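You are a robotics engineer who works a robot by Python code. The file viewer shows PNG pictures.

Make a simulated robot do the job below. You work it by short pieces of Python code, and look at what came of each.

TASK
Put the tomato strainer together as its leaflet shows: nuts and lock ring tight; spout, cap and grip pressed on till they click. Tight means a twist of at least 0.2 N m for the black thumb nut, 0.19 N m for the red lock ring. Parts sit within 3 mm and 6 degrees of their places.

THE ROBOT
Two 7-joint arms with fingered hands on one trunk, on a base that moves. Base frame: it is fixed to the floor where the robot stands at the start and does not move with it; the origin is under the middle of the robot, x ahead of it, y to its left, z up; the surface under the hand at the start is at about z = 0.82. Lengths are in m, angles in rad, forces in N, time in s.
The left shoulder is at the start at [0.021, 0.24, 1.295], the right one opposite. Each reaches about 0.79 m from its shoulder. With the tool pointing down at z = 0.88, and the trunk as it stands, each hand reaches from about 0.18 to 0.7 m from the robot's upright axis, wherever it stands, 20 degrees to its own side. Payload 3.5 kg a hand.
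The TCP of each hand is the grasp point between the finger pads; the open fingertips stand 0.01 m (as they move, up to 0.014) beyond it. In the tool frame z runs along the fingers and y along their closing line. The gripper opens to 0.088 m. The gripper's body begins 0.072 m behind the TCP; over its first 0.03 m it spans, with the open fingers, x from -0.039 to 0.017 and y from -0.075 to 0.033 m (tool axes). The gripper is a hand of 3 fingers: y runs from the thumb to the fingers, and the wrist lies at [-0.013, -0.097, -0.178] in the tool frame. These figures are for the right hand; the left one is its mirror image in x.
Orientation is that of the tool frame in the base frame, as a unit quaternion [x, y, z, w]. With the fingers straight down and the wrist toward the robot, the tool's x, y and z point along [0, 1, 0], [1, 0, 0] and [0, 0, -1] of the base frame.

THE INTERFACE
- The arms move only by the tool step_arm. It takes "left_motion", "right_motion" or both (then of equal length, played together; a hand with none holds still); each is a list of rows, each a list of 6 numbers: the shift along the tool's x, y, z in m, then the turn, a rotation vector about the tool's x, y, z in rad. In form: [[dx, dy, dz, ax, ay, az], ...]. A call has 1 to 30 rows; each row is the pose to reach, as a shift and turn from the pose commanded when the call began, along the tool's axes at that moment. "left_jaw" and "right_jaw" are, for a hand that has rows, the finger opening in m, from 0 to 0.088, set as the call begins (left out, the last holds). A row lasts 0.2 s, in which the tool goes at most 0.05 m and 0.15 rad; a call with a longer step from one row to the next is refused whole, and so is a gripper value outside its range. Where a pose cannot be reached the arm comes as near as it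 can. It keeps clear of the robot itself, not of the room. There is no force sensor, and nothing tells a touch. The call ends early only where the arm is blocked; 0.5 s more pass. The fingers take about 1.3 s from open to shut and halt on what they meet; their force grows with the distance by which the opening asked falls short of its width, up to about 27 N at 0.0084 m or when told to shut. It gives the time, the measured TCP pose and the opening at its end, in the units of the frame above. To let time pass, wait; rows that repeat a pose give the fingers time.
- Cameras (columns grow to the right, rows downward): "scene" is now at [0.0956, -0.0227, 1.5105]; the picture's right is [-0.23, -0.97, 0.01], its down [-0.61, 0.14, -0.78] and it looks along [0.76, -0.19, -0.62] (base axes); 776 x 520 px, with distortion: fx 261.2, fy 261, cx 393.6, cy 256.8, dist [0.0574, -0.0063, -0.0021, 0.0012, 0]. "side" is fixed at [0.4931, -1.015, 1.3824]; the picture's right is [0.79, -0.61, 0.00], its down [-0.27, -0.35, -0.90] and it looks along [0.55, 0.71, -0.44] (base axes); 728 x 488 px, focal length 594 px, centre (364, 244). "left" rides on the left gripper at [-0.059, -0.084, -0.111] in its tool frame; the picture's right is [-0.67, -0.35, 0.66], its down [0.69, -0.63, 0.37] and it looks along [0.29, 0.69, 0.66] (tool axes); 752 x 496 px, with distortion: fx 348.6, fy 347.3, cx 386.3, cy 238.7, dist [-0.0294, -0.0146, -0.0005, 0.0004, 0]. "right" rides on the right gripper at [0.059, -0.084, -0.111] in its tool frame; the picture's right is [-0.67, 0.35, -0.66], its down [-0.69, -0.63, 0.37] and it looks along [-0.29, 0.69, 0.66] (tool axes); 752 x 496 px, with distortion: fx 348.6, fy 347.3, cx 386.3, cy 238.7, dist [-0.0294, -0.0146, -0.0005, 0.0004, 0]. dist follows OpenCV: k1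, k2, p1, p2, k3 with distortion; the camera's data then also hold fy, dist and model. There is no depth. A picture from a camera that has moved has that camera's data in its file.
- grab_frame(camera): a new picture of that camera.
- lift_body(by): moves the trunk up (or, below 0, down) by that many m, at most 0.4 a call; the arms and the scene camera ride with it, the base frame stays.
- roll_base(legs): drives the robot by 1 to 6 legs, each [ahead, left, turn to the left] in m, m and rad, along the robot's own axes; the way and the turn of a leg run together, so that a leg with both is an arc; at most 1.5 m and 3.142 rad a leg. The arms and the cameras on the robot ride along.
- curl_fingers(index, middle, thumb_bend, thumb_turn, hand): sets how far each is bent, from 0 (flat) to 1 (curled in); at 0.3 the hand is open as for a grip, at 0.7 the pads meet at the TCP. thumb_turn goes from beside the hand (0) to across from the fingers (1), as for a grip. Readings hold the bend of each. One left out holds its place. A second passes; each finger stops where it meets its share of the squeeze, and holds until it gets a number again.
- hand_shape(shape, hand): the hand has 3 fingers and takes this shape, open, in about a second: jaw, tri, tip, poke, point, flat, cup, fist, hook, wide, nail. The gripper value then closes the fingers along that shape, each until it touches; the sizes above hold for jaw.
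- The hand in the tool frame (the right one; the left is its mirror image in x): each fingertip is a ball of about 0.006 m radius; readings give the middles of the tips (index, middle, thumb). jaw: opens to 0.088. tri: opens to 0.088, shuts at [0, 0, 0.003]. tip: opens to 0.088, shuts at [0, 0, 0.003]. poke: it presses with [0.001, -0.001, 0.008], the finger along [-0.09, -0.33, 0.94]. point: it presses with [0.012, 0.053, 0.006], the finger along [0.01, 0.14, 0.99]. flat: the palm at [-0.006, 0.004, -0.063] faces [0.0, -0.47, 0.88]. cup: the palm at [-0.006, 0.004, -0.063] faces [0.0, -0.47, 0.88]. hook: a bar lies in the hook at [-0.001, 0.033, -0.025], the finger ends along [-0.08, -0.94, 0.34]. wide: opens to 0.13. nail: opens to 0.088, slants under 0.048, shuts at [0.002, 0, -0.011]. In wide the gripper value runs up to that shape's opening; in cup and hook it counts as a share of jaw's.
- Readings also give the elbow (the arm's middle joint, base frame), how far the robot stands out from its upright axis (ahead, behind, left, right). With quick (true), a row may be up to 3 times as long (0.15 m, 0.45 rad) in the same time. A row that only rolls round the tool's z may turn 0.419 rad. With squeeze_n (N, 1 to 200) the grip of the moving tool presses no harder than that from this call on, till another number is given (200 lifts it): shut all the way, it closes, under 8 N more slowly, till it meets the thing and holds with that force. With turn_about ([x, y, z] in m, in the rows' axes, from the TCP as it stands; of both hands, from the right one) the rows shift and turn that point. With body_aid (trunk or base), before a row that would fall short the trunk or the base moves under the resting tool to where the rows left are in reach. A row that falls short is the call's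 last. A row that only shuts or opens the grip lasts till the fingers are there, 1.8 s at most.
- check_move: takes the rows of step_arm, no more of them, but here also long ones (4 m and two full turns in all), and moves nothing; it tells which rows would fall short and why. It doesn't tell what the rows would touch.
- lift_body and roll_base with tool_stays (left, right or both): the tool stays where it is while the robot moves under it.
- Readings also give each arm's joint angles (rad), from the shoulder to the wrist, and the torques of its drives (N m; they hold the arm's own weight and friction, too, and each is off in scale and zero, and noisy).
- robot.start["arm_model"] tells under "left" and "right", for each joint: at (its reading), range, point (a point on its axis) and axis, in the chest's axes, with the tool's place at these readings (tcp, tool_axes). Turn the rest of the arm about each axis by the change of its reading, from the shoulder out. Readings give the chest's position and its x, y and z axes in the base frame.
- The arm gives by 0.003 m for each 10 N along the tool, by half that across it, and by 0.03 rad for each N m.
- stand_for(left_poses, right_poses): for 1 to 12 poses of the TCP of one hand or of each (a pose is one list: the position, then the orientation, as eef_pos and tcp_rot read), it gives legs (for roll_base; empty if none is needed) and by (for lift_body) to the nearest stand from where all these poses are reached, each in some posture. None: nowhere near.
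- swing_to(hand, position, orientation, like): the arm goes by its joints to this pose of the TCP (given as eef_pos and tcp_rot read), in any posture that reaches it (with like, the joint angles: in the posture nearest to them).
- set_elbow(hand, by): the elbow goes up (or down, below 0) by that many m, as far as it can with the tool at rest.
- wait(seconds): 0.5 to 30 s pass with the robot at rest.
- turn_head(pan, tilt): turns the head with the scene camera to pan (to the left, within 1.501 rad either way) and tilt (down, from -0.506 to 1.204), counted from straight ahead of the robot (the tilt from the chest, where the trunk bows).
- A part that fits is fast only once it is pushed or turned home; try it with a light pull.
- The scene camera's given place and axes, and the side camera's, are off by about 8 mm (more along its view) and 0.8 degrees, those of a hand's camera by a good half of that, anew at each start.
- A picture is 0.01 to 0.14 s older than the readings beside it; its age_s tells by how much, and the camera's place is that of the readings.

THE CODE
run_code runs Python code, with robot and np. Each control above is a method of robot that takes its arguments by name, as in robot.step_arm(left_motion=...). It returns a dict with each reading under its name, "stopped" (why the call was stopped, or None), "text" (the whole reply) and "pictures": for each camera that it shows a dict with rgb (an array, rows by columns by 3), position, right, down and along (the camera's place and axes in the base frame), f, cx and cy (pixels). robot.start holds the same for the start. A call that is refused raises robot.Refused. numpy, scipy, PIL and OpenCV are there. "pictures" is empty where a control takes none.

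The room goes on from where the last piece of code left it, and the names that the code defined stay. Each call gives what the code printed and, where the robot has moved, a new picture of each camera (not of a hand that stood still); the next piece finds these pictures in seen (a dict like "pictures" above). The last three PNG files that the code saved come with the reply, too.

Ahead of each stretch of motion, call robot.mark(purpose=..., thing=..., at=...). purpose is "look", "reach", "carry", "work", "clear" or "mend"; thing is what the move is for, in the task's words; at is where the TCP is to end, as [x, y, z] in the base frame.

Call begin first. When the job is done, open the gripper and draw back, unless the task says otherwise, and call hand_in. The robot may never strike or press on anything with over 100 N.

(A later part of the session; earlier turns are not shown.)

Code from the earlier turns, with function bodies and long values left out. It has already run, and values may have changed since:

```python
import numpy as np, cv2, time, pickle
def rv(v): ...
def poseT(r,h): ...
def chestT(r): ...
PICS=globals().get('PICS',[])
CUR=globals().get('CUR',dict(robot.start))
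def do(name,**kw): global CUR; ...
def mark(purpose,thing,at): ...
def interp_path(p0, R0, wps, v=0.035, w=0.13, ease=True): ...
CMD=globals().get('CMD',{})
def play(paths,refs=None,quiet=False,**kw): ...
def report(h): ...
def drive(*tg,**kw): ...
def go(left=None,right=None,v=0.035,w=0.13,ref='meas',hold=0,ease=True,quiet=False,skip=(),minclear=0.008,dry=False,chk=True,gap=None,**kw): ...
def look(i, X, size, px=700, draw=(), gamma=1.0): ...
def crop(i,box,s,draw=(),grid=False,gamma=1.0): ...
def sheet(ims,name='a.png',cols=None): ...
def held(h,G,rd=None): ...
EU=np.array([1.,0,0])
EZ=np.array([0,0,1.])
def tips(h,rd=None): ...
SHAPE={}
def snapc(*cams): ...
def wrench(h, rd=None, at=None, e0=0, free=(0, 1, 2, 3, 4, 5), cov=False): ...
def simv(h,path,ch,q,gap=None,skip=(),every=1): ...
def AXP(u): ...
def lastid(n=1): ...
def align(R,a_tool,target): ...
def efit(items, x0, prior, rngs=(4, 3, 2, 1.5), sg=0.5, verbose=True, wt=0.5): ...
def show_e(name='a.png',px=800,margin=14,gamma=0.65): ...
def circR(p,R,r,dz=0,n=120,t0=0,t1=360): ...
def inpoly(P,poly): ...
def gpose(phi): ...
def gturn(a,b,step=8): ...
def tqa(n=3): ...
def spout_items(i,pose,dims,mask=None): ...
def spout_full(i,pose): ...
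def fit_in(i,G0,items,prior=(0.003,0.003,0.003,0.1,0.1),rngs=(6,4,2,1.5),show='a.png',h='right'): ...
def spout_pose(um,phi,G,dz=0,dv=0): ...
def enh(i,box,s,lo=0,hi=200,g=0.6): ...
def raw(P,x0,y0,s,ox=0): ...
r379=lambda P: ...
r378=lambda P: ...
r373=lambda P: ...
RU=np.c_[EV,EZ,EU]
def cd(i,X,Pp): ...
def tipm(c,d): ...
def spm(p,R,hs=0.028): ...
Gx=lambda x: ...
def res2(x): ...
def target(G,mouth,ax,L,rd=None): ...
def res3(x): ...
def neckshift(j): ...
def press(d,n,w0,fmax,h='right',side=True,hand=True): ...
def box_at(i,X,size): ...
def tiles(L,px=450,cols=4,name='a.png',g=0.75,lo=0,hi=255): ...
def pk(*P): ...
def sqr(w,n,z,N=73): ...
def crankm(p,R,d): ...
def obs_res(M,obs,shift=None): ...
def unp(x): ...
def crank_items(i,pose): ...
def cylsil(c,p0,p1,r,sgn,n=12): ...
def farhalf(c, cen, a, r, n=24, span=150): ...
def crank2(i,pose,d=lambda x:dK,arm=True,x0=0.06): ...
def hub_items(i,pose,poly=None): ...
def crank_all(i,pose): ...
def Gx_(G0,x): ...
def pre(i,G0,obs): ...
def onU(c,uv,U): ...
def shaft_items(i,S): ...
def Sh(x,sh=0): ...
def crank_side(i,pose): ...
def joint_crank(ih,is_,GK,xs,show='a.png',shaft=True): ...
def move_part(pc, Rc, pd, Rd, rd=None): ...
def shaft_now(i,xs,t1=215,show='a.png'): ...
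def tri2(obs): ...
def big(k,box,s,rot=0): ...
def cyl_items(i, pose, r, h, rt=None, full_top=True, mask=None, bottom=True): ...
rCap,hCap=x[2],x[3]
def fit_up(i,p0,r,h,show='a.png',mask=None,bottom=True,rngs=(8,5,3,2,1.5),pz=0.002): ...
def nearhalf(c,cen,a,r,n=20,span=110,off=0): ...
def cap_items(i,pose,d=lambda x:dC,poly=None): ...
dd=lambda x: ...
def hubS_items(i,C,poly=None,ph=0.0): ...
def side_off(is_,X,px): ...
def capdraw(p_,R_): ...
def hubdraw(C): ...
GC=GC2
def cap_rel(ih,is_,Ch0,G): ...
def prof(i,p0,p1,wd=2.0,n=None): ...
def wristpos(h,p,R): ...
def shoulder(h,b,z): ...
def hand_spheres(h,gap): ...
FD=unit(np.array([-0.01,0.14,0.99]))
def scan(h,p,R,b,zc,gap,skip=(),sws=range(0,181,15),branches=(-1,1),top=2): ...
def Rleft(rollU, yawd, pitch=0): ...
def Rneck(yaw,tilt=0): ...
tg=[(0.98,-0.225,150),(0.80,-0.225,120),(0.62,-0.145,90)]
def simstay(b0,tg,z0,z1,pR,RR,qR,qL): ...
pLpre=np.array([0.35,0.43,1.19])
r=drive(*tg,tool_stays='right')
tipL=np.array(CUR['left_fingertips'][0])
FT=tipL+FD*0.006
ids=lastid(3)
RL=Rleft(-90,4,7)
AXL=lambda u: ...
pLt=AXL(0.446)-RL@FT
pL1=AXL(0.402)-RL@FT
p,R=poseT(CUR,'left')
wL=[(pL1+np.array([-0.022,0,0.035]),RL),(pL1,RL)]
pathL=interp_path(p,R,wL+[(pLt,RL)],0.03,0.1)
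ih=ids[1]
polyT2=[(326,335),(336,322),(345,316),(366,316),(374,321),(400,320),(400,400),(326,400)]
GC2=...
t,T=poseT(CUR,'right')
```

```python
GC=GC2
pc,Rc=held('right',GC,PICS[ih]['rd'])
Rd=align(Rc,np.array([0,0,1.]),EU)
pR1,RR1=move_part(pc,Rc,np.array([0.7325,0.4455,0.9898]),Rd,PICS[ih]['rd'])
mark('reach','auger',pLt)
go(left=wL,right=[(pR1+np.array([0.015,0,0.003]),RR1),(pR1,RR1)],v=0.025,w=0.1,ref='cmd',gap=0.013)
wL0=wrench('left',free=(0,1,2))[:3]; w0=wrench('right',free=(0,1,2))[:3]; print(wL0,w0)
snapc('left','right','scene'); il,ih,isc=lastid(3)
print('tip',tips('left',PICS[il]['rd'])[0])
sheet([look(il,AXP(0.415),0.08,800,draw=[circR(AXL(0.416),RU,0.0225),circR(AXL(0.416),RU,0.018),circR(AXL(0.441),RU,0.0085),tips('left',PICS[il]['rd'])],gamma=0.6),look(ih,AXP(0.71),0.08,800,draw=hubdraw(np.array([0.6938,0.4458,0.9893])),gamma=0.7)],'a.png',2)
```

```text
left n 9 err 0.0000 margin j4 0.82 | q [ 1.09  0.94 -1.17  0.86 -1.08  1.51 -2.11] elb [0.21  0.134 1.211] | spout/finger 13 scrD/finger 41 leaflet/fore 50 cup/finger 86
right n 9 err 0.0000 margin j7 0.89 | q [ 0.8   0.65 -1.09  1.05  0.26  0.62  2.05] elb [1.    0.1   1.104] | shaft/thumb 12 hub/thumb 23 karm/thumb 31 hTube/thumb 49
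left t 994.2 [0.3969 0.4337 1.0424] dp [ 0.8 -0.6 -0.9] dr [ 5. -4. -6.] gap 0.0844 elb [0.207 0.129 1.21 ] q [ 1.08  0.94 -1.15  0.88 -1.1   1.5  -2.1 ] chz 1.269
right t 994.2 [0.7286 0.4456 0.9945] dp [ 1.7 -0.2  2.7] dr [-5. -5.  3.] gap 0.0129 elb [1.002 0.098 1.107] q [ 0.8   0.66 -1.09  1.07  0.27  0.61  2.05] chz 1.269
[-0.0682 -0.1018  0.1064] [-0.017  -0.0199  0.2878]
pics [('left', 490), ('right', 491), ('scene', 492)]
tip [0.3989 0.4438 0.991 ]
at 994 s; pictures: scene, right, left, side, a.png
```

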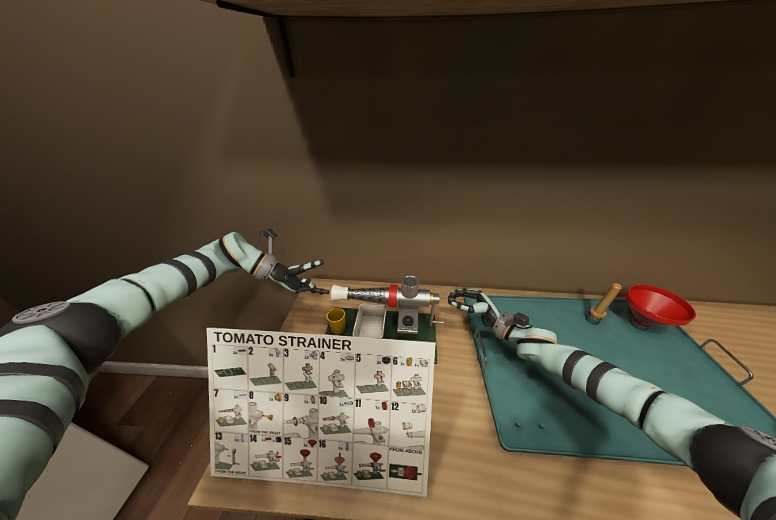

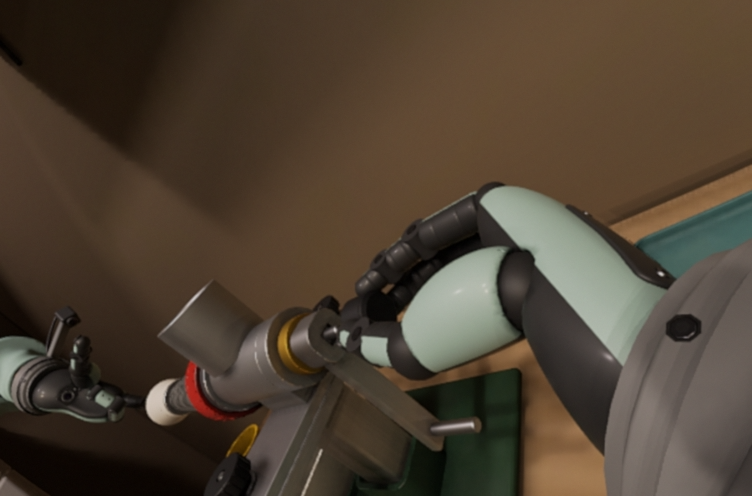

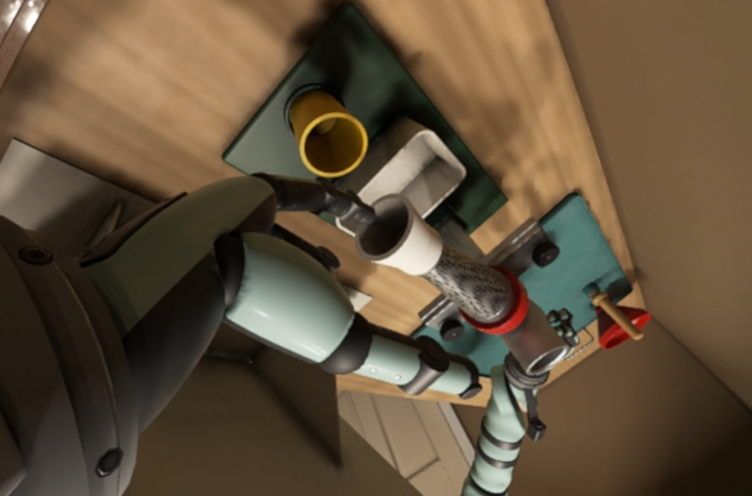

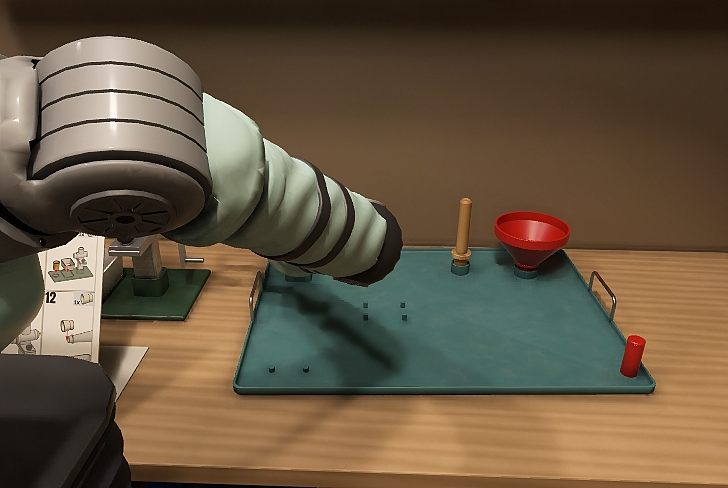

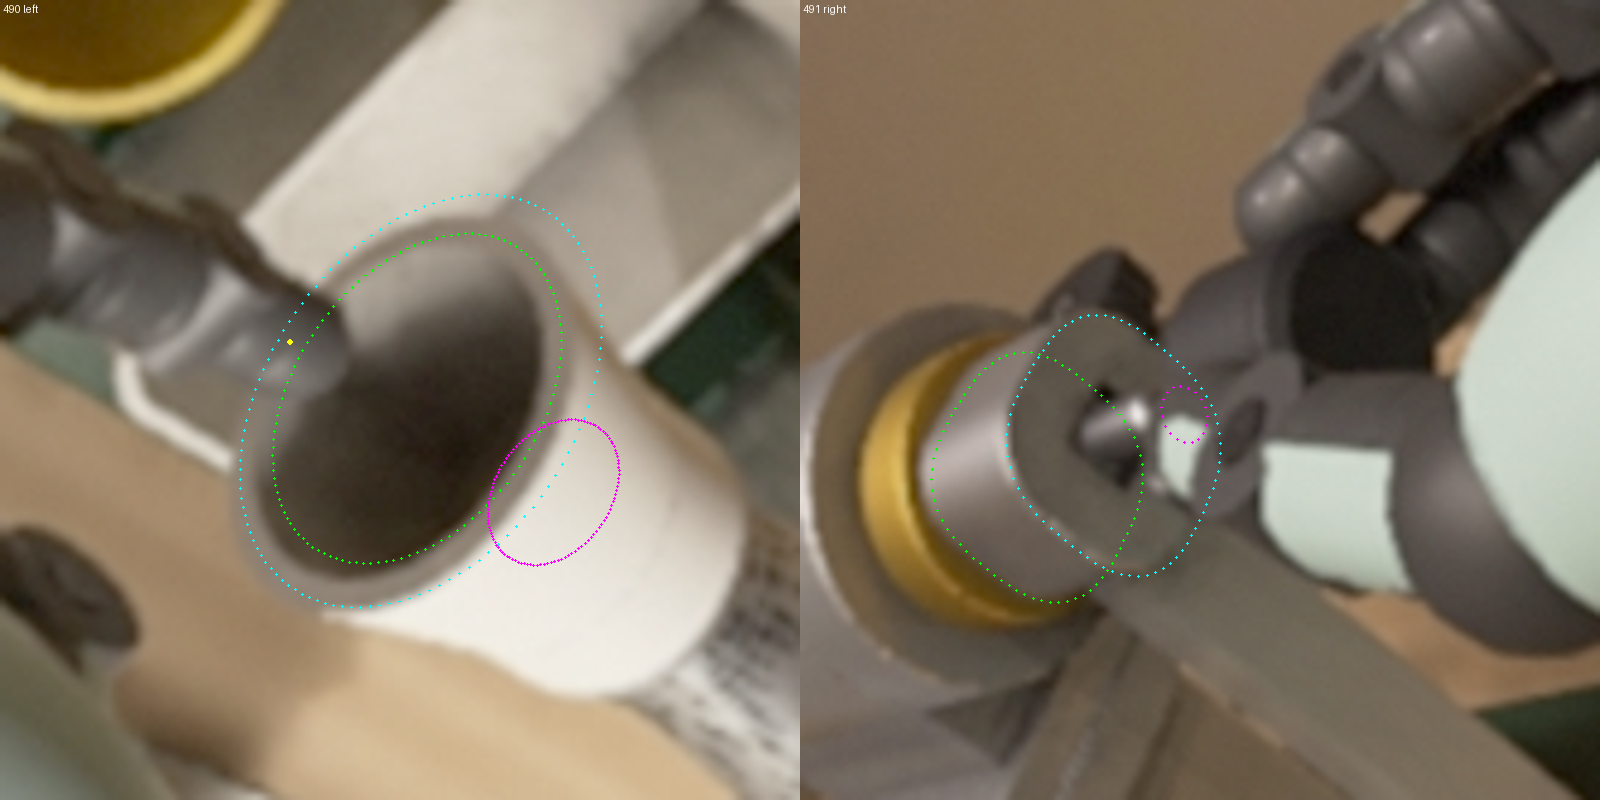

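```python
polyF=[(300,170),(375,195),(378,225),(350,232),(300,215)]
mF=lambda Pp,X: ~inpoly(Pp,polyF)
it=[(490,lambda x: circR(x[:3],RU,x[3],0,90),mF),(490,lambda x: circR(x[:3],RU,x[4],0,90),mF),(487,lambda x: circR(x[:3]+x[5:8],RU,x[3],0,60),None),(487,lambda x: circR(x[:3]+x[5:8],RU,x[4],0,60),None)]
x=efit(it,[0.416,0.4435,0.9895,0.0218,0.0185,0,0,0],[0.002,0.003,0.003,0.001,0.001,0.0015,0.0015,0.0015],rngs=(2.5,2,1.5,1.5)); show_e('a.png',750,20)
Msp=x[:3]; tp=tips('left',PICS[490]['rd'])[0]; print('tip-mouth',(tp-Msp)*1e3)
sheet([look(isc,AXP(0.41),0.1,700,draw=[tp[None],circR(AXL(0.416),RU,0.022)],gamma=0.7),look(ih,AXP(0.41),0.1,700,draw=[tp[None],circR(AXL(0.416),RU,0.022)],gamma=0.5)],'b.png',2)
```

```text
efit [ 0.4158  0.4435  0.989   0.0219  0.0183 -0.0007  0.0009 -0.    ] sd [1.32 0.45 1.39 0.22 0.19 0.77 0.39 1.31] n 215 med 0.20
tip-mouth [-16.8994   0.3496   1.9873]
at 994 s; pictures: a.png, b.png
```

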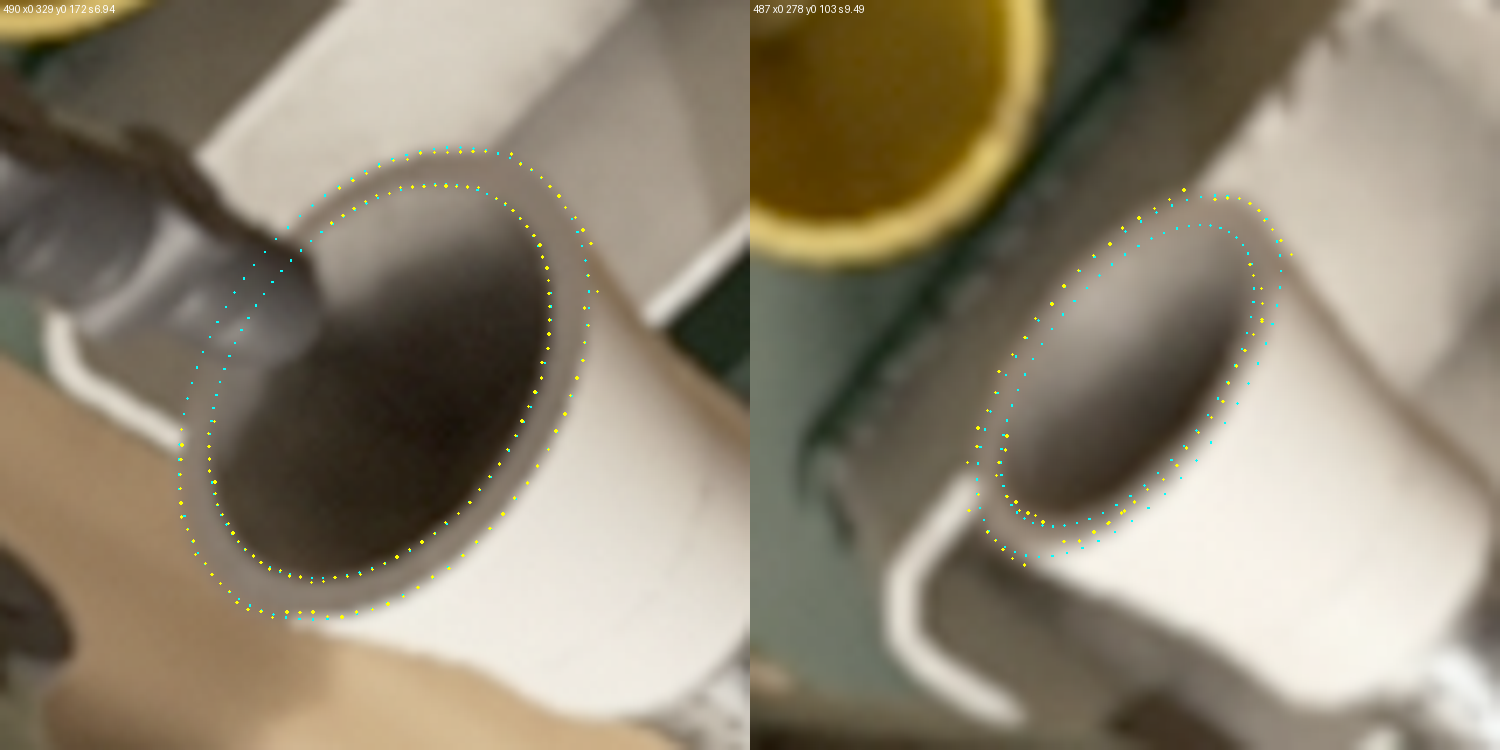

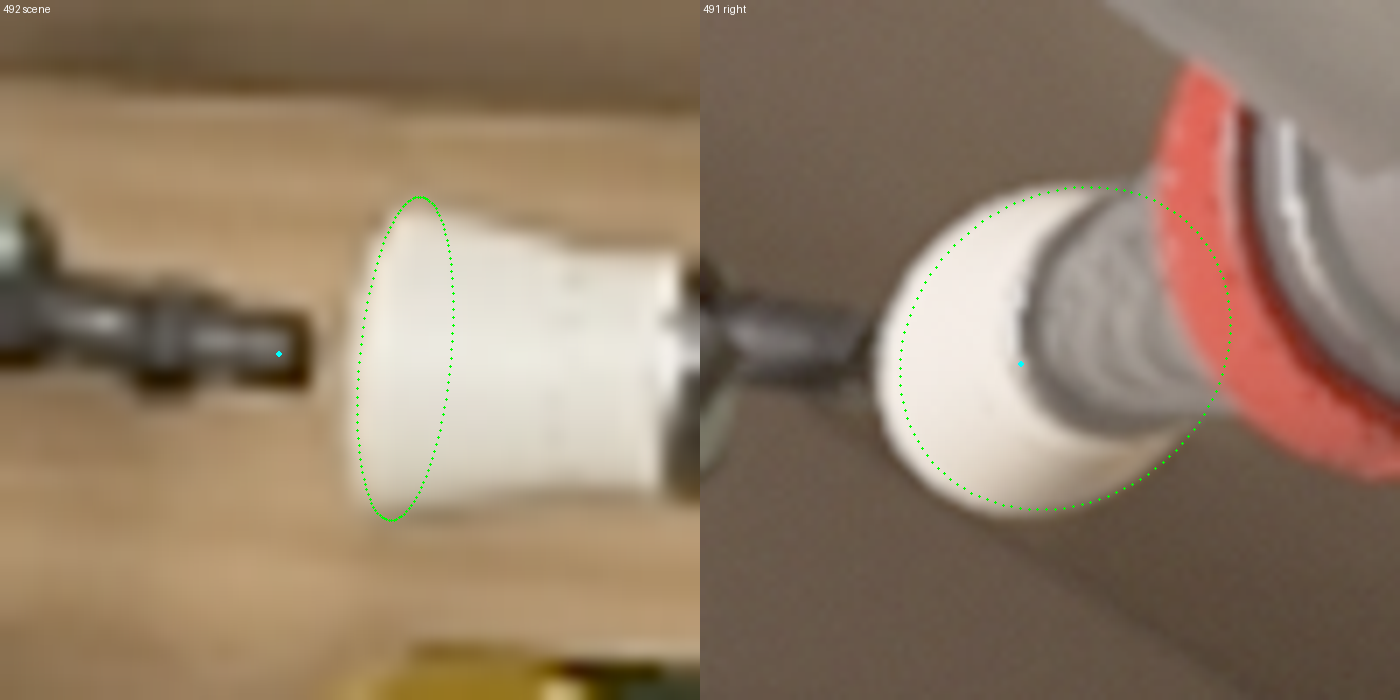

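```python
mark('work','auger',pLt)
p,R=CMD['left']
play({'left':interp_path(p,R,[(p+np.array([0.012,-0.0003,-0.0013]),R),(p+np.array([0.031,-0.0003,-0.0013]),R)],0.008,0.1)})
wL1=wrench('left',free=(0,1,2))[:3]; print(wL1-wL0,tips('left')[0]); wL0=wL1
pl_=[]
def pushL(d,n,fmax):
    for k in range(n):
        p,R=CMD['left']; play({'left':[(p+d,R)]},quiet=True)
        f=wrench('left',free=(0,1,2))[:3]-wL0
        with contextlib.redirect_stdout(io.StringIO()): snapc('right')
        pl_.append(lastid(1)); print(k,'tip',np.round(tips('left')[0],4),'F',np.round(f,1),lastid(1))
        if np.linalg.norm(f)>fmax: break
pushL(EU*0.0025,5,2.0)
sheet([crop(k,(260,280,380,380),4.3,gamma=0.65) for k in [ih]+pl_],'a.png',3)
```

```text
left t 995.5 [0.4295 0.4333 1.041 ] dp [ 2.3 -0.7 -1. ] dr [ 6. -2. -6.] gap 0.0844 elb [0.213 0.127 1.208] q [ 1.07  0.92 -1.14  0.96 -1.1   1.41 -2.  ] chz 1.269
[ 0.1028 -0.1704 -0.0467] [0.4295 0.4447 0.988 ]
Traceback (most recent call last):
  File "code516", line 13, in <module>
    pushL(EU*0.0025,5,2.0)
    ~~~~~^^^^^^^^^^^^^^^^^
  File "code516", line 10, in pushL
    with contextlib.redirect_stdout(io.StringIO()): snapc('right')
         ^^^^^^^^^^
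NameError: name 'contextlib' is not defined. Did you forget to import 'contextlib'?
at 996 s; pictures: scene, left, side
```

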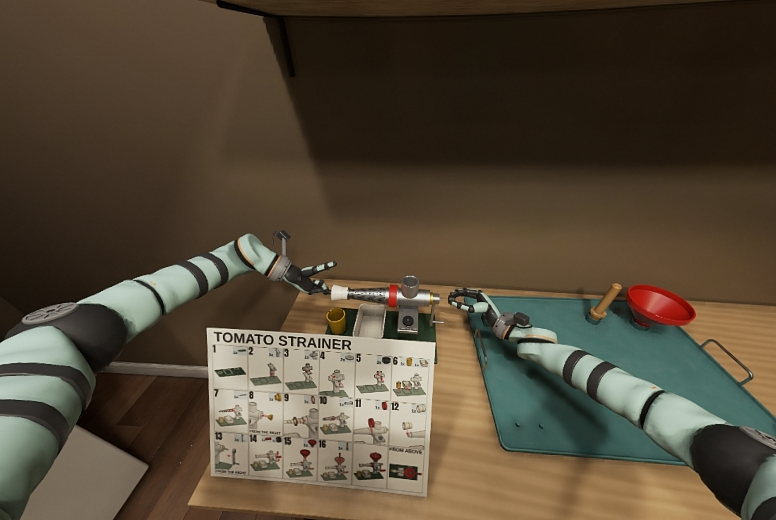

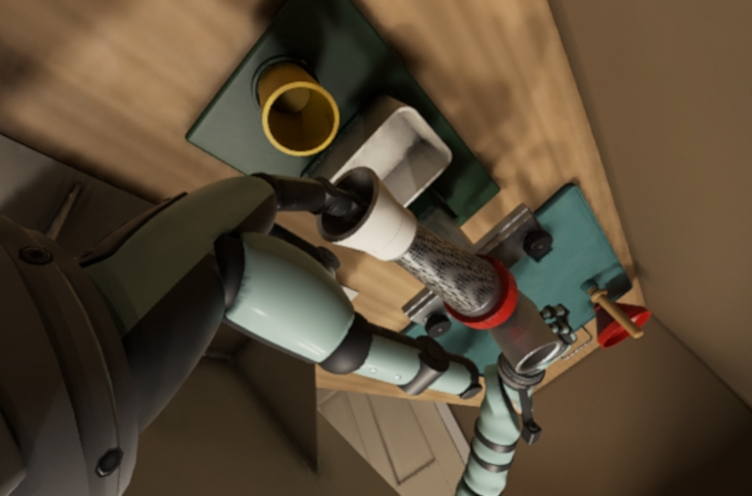

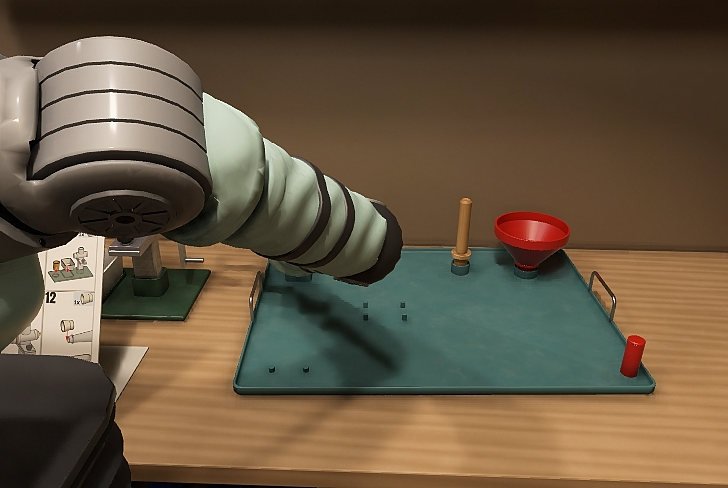

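```python
import contextlib,io
with contextlib.redirect_stdout(io.StringIO()): snapc('right')
pl_=[lastid(1)]; print(tips('left')[0],wrench('left',free=(0,1,2))[:3]-wL0)
pushL(EU*0.0025+EZ*0.0002,4,2.0)
sheet([crop(k,(260,280,380,380),4.3,gamma=0.65) for k in [ih]+pl_],'a.png',3)
```

```text
[0.4304 0.4442 0.9866] [-0.0717  0.3629 -0.0035]
0 tip [0.4323 0.446  0.988 ] F [-1.3 -0.2  0.6] 494
1 tip [0.4342 0.4456 0.9898] F [-1.  -0.4  0.1] 495
2 tip [0.4363 0.4461 0.9903] F [ 1.9  0.7 -0.1] 496
3 tip [0.4381 0.4459 0.9897] F [-0.  -0.1  0.5] 497
at 999 s; pictures: scene, left, side, a.png
```

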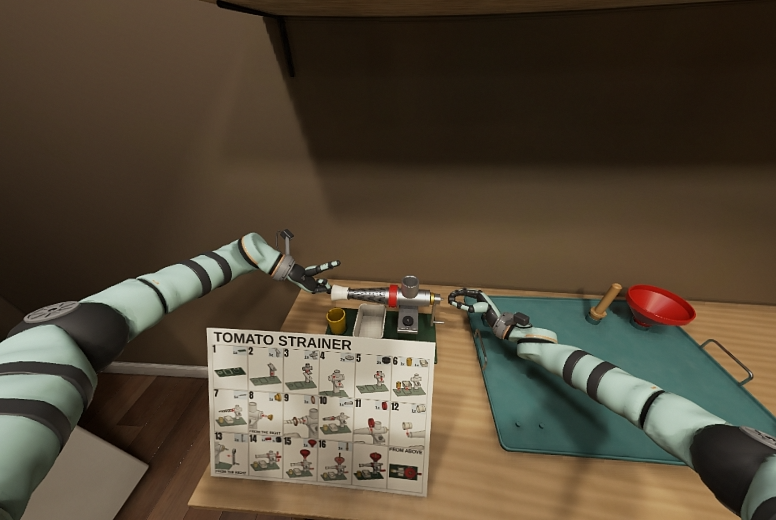

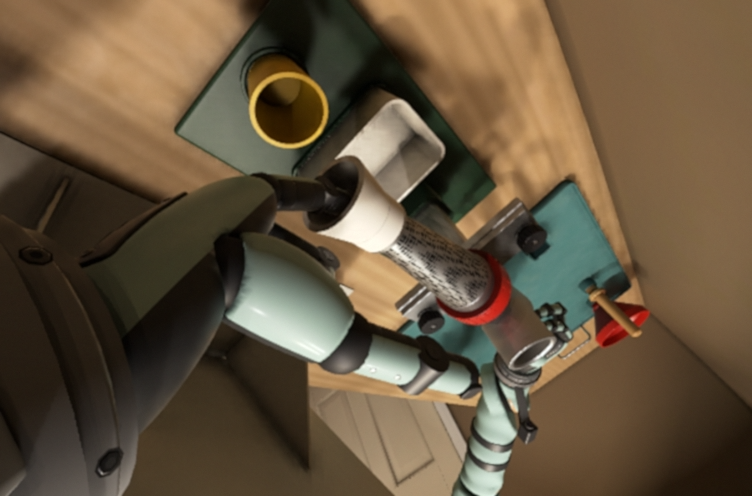

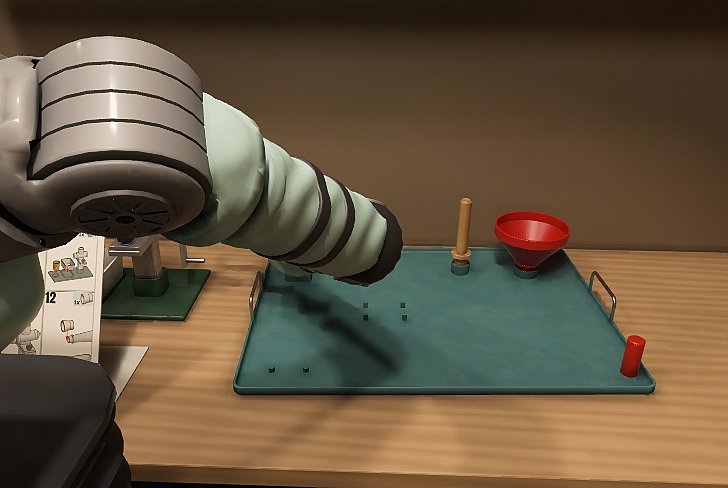

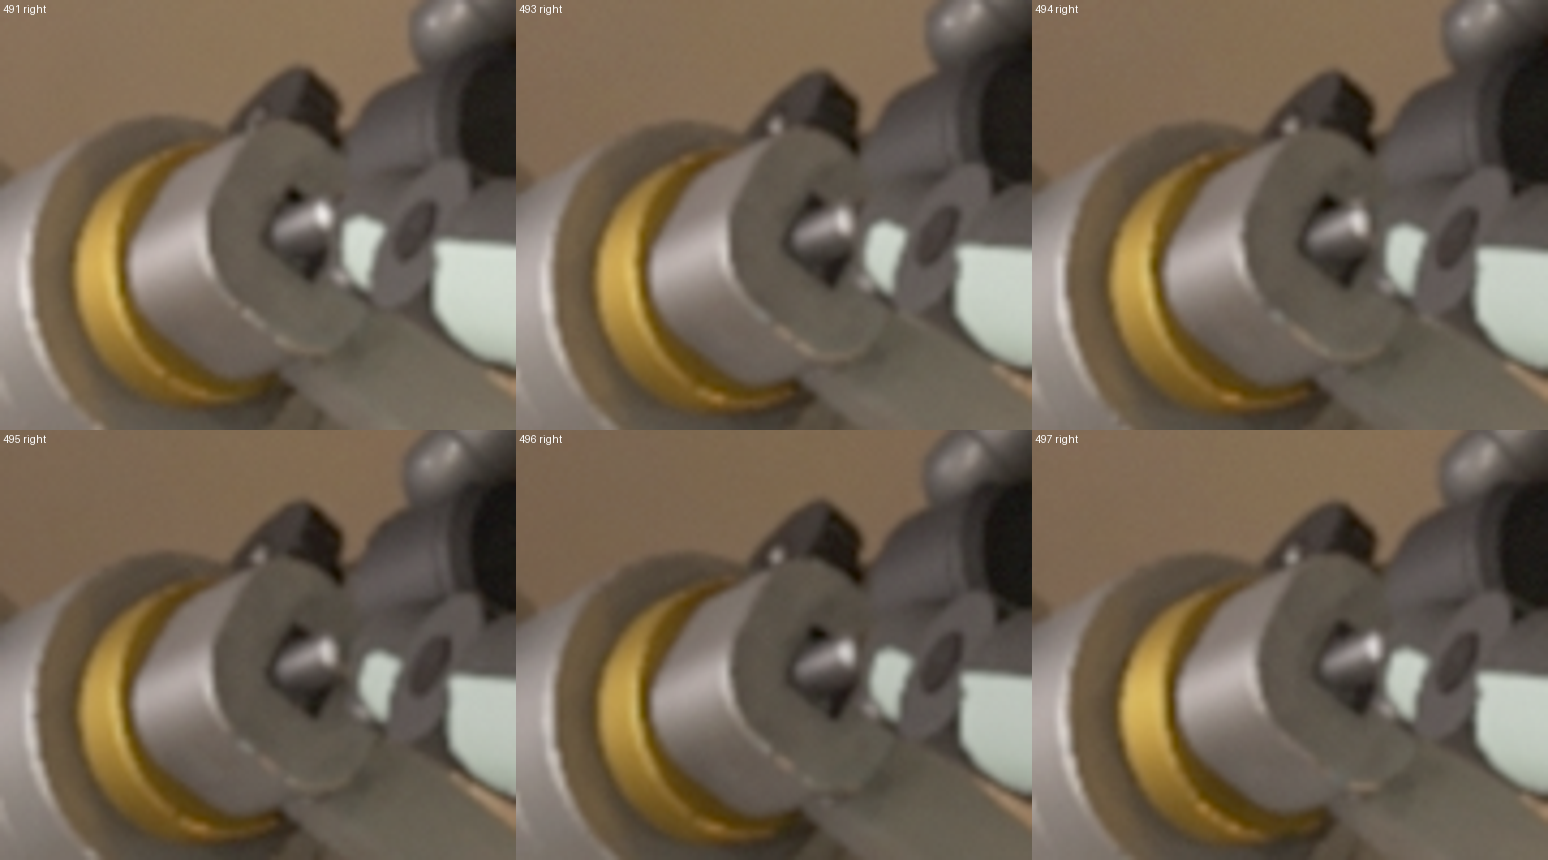

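```python
pushL(EU*0.002,3,2.5)
sheet([crop(k,(260,280,380,380),4.3,gamma=0.65) for k in [495]+pl_[-4:]],'a.png',3)
```

```text
0 tip [0.442  0.4461 0.9897] F [ 2.1  0.5 -0.2] 498
1 tip [0.4429 0.4469 0.9895] F [ 3.4  0.6 -1.4] 499
at 1000 s; pictures: scene, side, a.png
```

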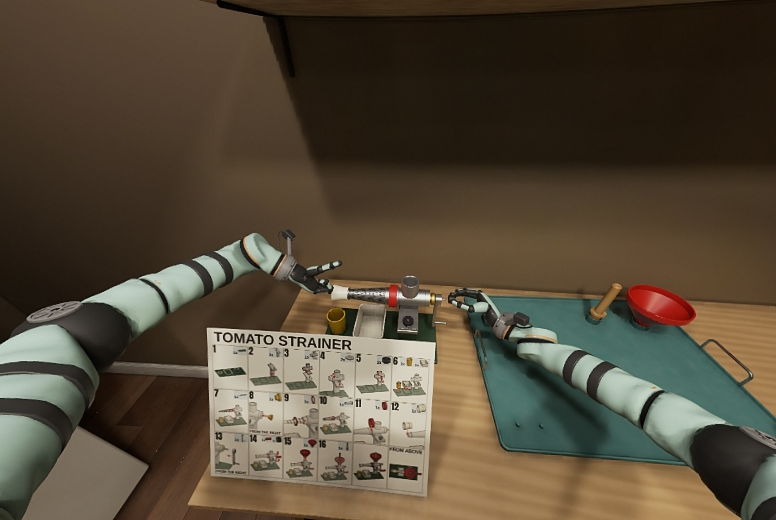

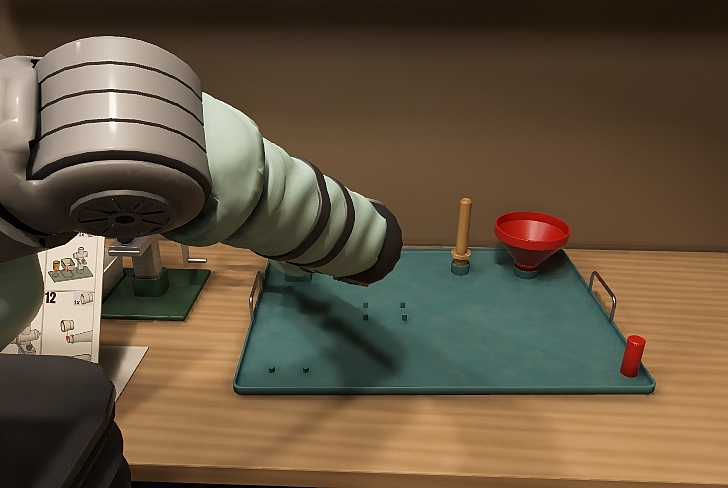

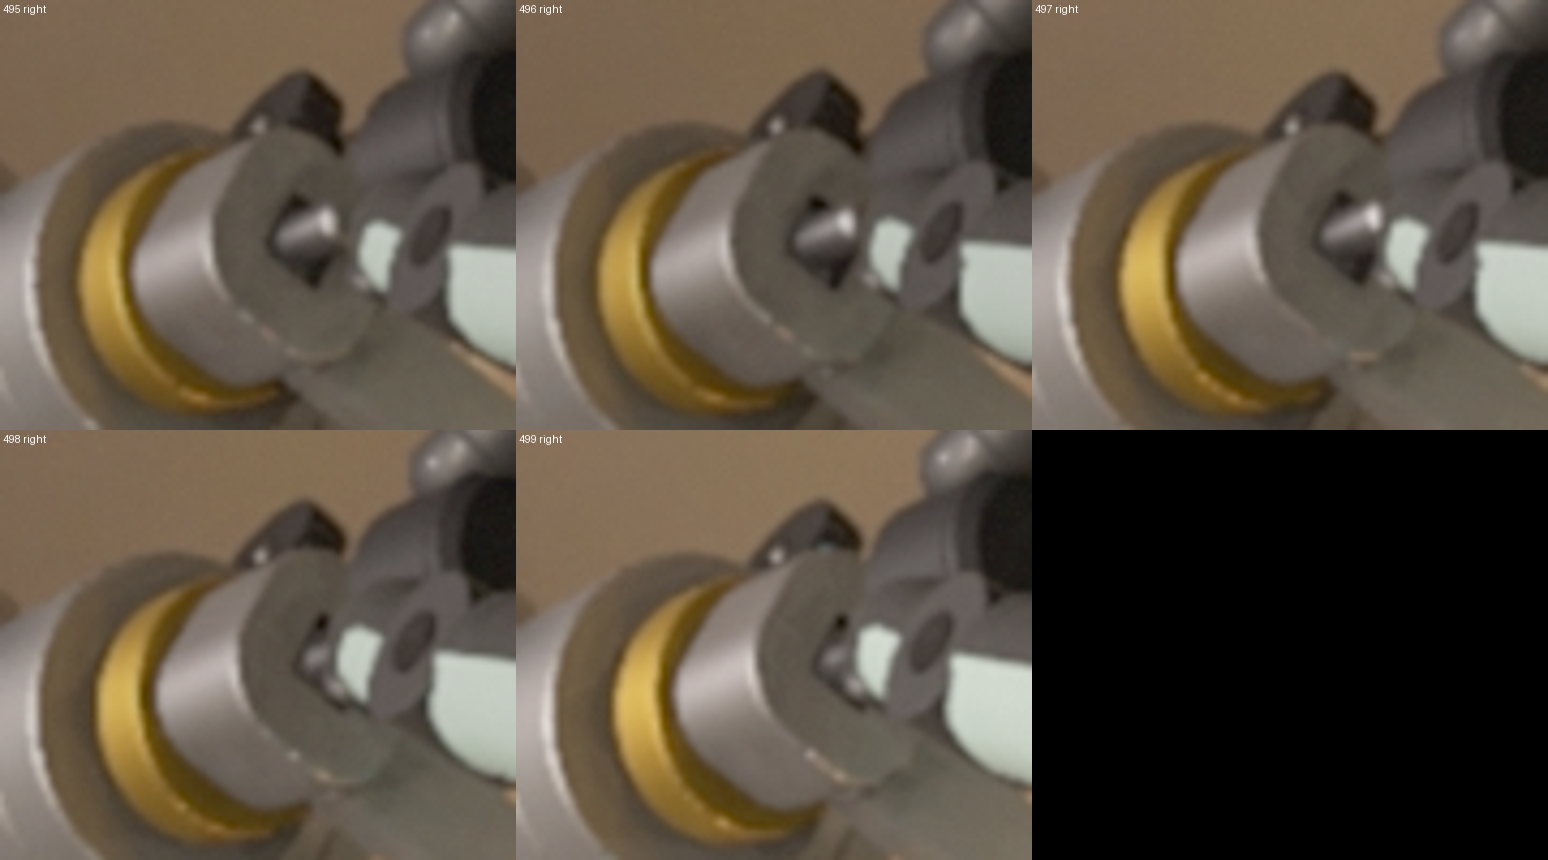

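```python
def hous_items(i,T_):
    # T_(x) maps model points to the world of picture i
    c=PICS[i]; N=np.array([0.617,0.4447,1.0464]); L=[]
    ex=lambda x: x[6:] if len(x)>6 else np.zeros(8)
    L.append((i,lambda x: T_(x,farhalf(c,N+EZ*HX[0],EZ,0.0219+HX[1],40,170)),None))
    for s,(za,zb) in((1,(0.004,0.028)),(-1,(0.004,0.028))): L.append((i,lambda x,s=s,za=za,zb=zb: T_(x,cylsil(c,N-EZ*za,N-EZ*zb,0.0219+HX[1],s,14)),None))
    A=np.array([0.669,0.4447,0.990])
    L.append((i,lambda x: T_(x,nearhalf(c,A+HX[2:5],EU,0.0215+HX[5],50,230)),None))
    return L
HX=np.zeros(6); A0=AXP(0.69)
def T6(x,P): return (P-A0)@rv(x[3:6]).T+A0+x[:3]
for k in(458,499):
    it=hous_items(k,T6); x=efit(it,np.zeros(6),[0.003]*3+[0.006]*3,rngs=(6,4,3,2,1.5)); show_e('a.png' if k==458 else 'b.png',800,20)
```

```text
efit [0.002  0.0013 0.0008 0.0001 0.0058 0.0059] sd [0.62 0.33 0.26 4.65 3.68 3.72] n 105 med 0.24
efit [ 0.0019 -0.0003  0.0005 -0.0005  0.0049  0.0028] sd [0.72 0.35 0.28 4.71 3.89 3.88] n 107 med 0.28
at 1000 s; pictures: a.png, b.png
```

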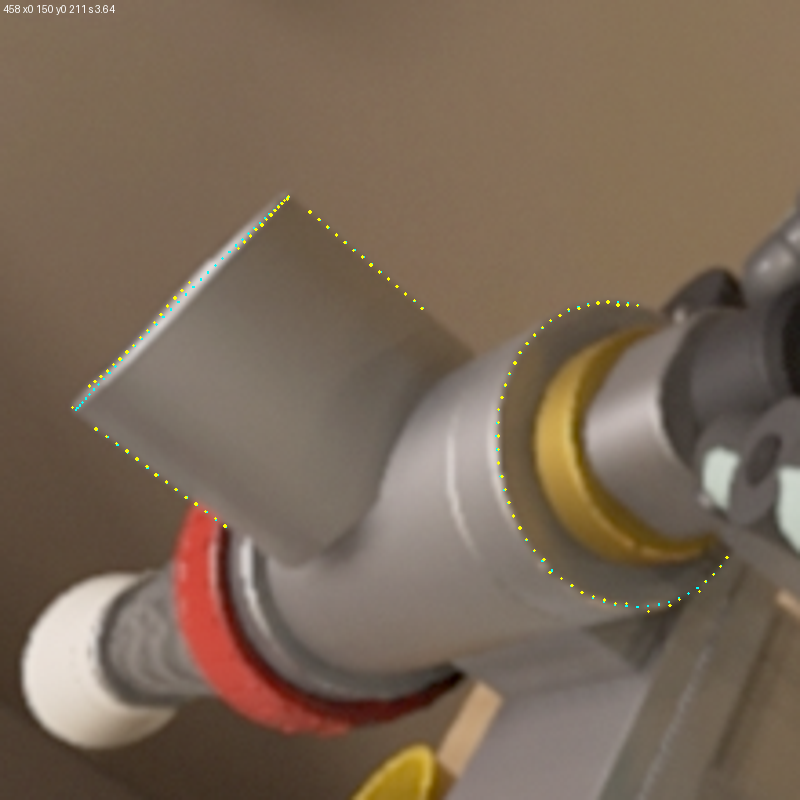

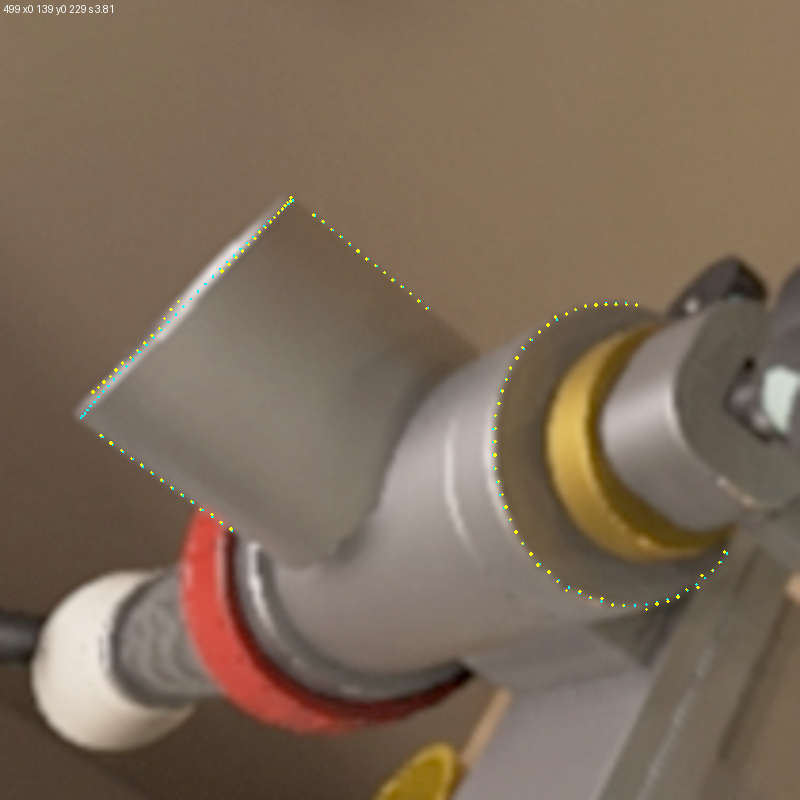

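```python
def quiet(f,*a,**k):
    with contextlib.redirect_stdout(io.StringIO()): return f(*a,**k)
def hous_fit(k,x0=None):
    it=hous_items(k,T6)[1:]
    return efit(it,np.array([0.002,0.0005,0.0005,0,0,0]) if x0 is None else x0,[0.003]*3+[0.004]*3,rngs=(5,3,2,1.5),verbose=False)
polyT3=[(326,335),(334,318),(345,313),(366,313),(376,319),(400,318),(400,400),(326,400)]
def cap_in_hous(k,G,show='c.png'):
    x=hous_fit(k); g=quiet(fit_in,k,G,lambda i,pose:cap_items(i,pose,poly=polyT3),prior=(0.001,0.001,0.0012,0.05,0.05),rngs=(3,2,1.5,1.5),show=show)
    p_,R_=held('right',g,PICS[k]['rd']); b=p_-R_[:,2]*hCap; bh=rv(x[3:6]).T@(b-A0-x[:3])+A0
    print(k,'bottom',np.round((bh-AXP(0.69))*1e3,1),'axis',np.round(R_[:,2],3),'inhand',np.round(g[0]*1e3,1)); return g,bh
Gold=(np.array([-0.002,-0.0002,-0.0052]),GC[1])
for k in(445,447,449,451,454,456,458,460): cap_in_hous(k,Gold)
for k in(491,495,498,499): g,bh=cap_in_hous(k,GC)
```

```text
445 bottom [29.2  0.5 -0.2] axis [ 0.998  0.055 -0.006] inhand [-2.  -0.2 -5.1]
447 bottom [18.1  2.6 -2. ] axis [ 1.     0.02  -0.004] inhand [-2.1 -0.2 -5.2]
449 bottom [15.9  0.7 -1.9] axis [1.    0.021 0.003] inhand [-2.1 -0.1 -5.1]
451 bottom [14.4 -0.3  0.5] axis [1.    0.014 0.002] inhand [-2.  -0.1 -5.3]
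454 bottom [12.7 -0.4 -0.5] axis [ 0.999  0.037 -0.022] inhand [-2.6  0.  -5.5]
456 bottom [10.5 -0.7 -0. ] axis [0.999 0.032 0.015] inhand [-2.4  0.1 -5.2]
458 bottom [ 8.  -0.7 -0.3] axis [0.999 0.029 0.021] inhand [-2.   0.1 -5.3]
460 bottom [ 6.3 -0.5  0.2] axis [1.    0.022 0.014] inhand [-1.8  0.  -5. ]
491 bottom [27.1 -0.4 -0.8] axis [ 1.     0.012 -0.014] inhand [-3.1 -0.  -5. ]
495 bottom [27.3 -0.6 -0. ] axis [0.999 0.004 0.037] inhand [-2.6 -0.2 -4.5]
498 bottom [27.7  0.   0.9] axis [ 0.999 -0.002 -0.036] inhand [-3.   0.3 -5.1]
499 bottom [27.9  0.1  1.2] axis [ 0.999  0.016 -0.038] inhand [-2.8  0.5 -5.2]
at 1000 s; pictures: c.png
```

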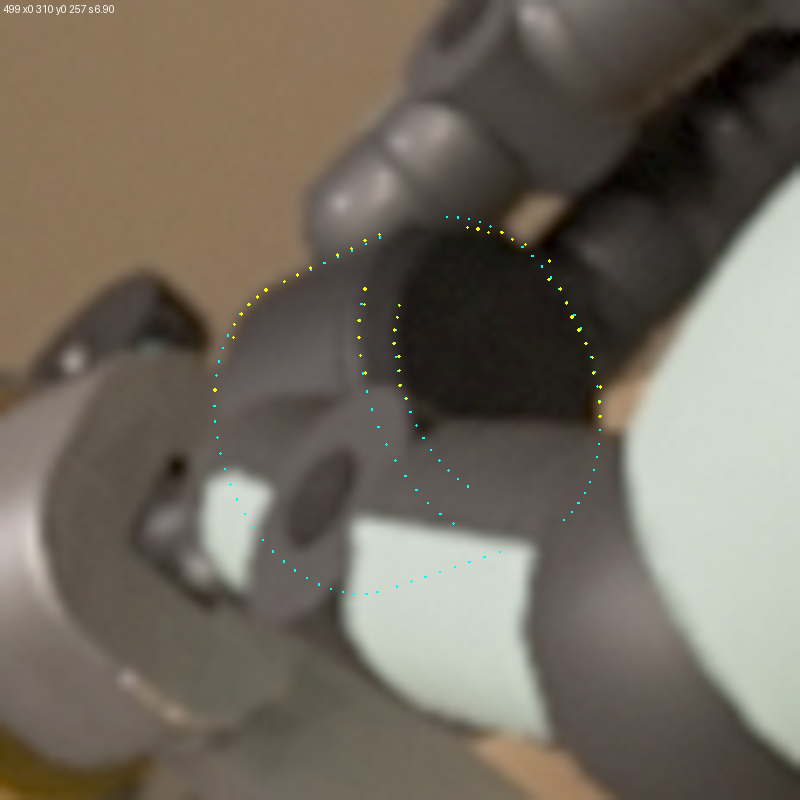

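```python
t,T=poseT(CUR,'right'); print('tips',np.round((tips('right')-t)@T*1e3,1),CUR['right_bend'])
mark('work','cap',AXP(0.704))
p,R=CMD['right']
play({'right':interp_path(p,R,[(p+np.array([-0.0105,-0.0007,-0.0011]),R)],0.005,0.1)})
w0=wrench('right',free=(0,1,2))[:3]; print(w0,wrench('left',free=(0,1,2))[:3]-wL0)
quiet(snapc,'right'); g,bh=cap_in_hous(lastid(1),g)
t,T=poseT(CUR,'right'); print('tips',np.round((tips('right')-t)@T*1e3,1),CUR['right_bend'])
```

```text
tips [[  4.5   8.9   2.3]
 [-10.2  11.7   2.8]
 [  1.7 -12.3   1.9]] [0.69, 0.64, 0.64, 1.0]
right t 1001.4 [0.7178 0.444  0.9945] dp [ 1.4 -1.1  3.8] dr [-5. -5.  3.] gap 0.0117 elb [1.002 0.096 1.104] q [ 0.79  0.65 -1.08  1.09  0.28  0.58  2.05] chz 1.269
[-1.5246  0.699   0.5473] [ 4.5634  0.5278 -1.1601]
500 bottom [17.7 -1.6  0.5] axis [ 1.     0.006 -0.026] inhand [-3.5  0.4 -5.4]
tips [[  4.4   7.6   1. ]
 [-10.   13.3   2.4]
 [  0.1 -12.5   2.1]] [0.69, 0.64, 0.64, 1.0]
at 1001 s; pictures: scene, right, side, c.png
```

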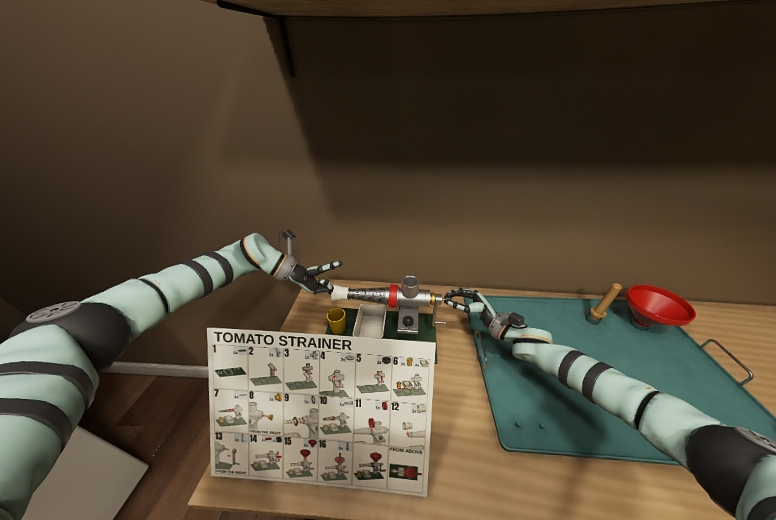

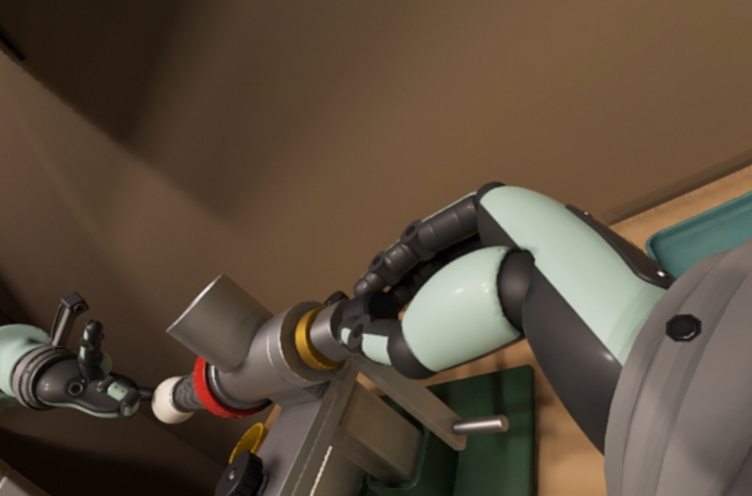

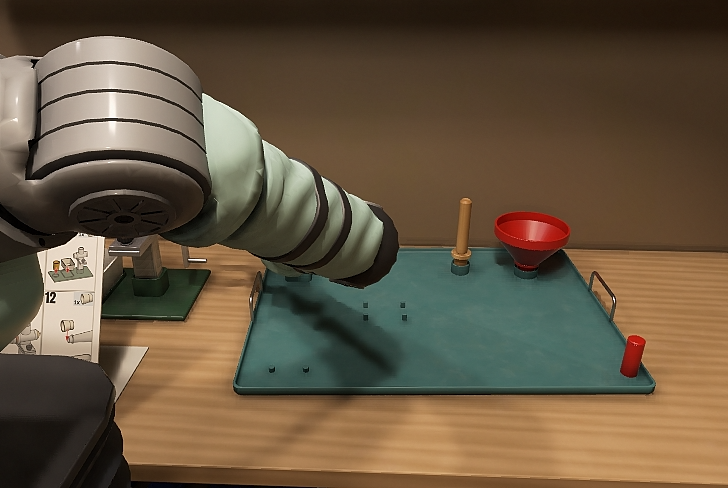

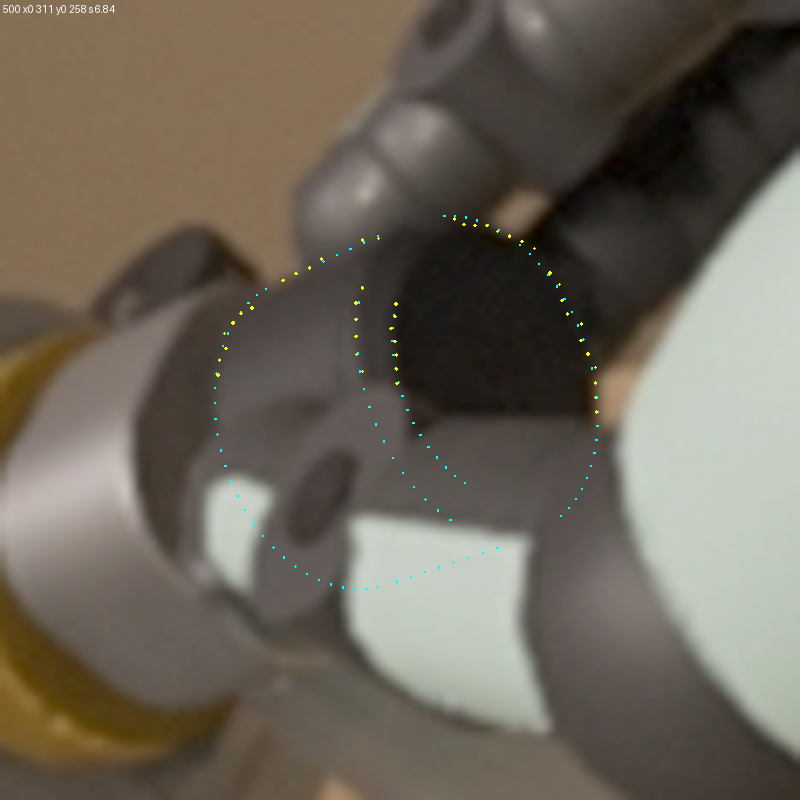

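```python
p,R=CMD['right']
play({'right':[(p+np.array([-0.0008,0.0009,-0.0007]),R)]},quiet=True)
hist=[]
def pushR(d,n,fmax,dL=None):
    global g
    for k in range(n):
        p,R=CMD['right']; P={'right':[(p+d,R)]}
        if dL is not None: P['left']=[(CMD['left'][0]+dL,CMD['left'][1])]
        play(P,quiet=True)
        f=wrench('right',free=(0,1,2))[:3]-w0; fl=wrench('left',free=(0,1,2))[:3]-wL0
        quiet(snapc,'right'); hist.append(lastid(1)); print('F',np.round(f,1),'FL',np.round(fl,1),'tipL %.4f'%tips('left')[0][0],'gap',CUR['right_finger_gap'],end=' | ')
        g,bh=cap_in_hous(lastid(1),g)
        if np.linalg.norm(f)>fmax: break
pushR(-EU*0.002,3,2.5)
sheet([crop(k,(280,270,400,370),4.3,gamma=0.6) for k in [500]+hist],'a.png',2)
```

```text
F [ 1.3 -0.  -0.6] FL [ 3.2  0.5 -0.6] tipL 0.4430 gap 0.0114 | 501 bottom [13.9 -0.5 -0.7] axis [ 1.     0.01  -0.028] inhand [-4.   0.4 -5.3]
F [ 0.5  0.3 -2. ] FL [ 2.4  0.4 -0.2] tipL 0.4422 gap 0.0114 | 502 bottom [11.1 -0.3 -1. ] axis [ 0.999  0.002 -0.037] inhand [-4.1  0.4 -5.1]
F [ 1.7 -1.7 -0.2] FL [ 4.   0.6 -0.7] tipL 0.4418 gap 0.0117 | 503 bottom [ 9.5 -0.5 -0.7] axis [ 1.    -0.002 -0.013] inhand [-3.6  0.6 -5. ]
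at 1004 s; pictures: scene, right, side, c.png, a.png
```

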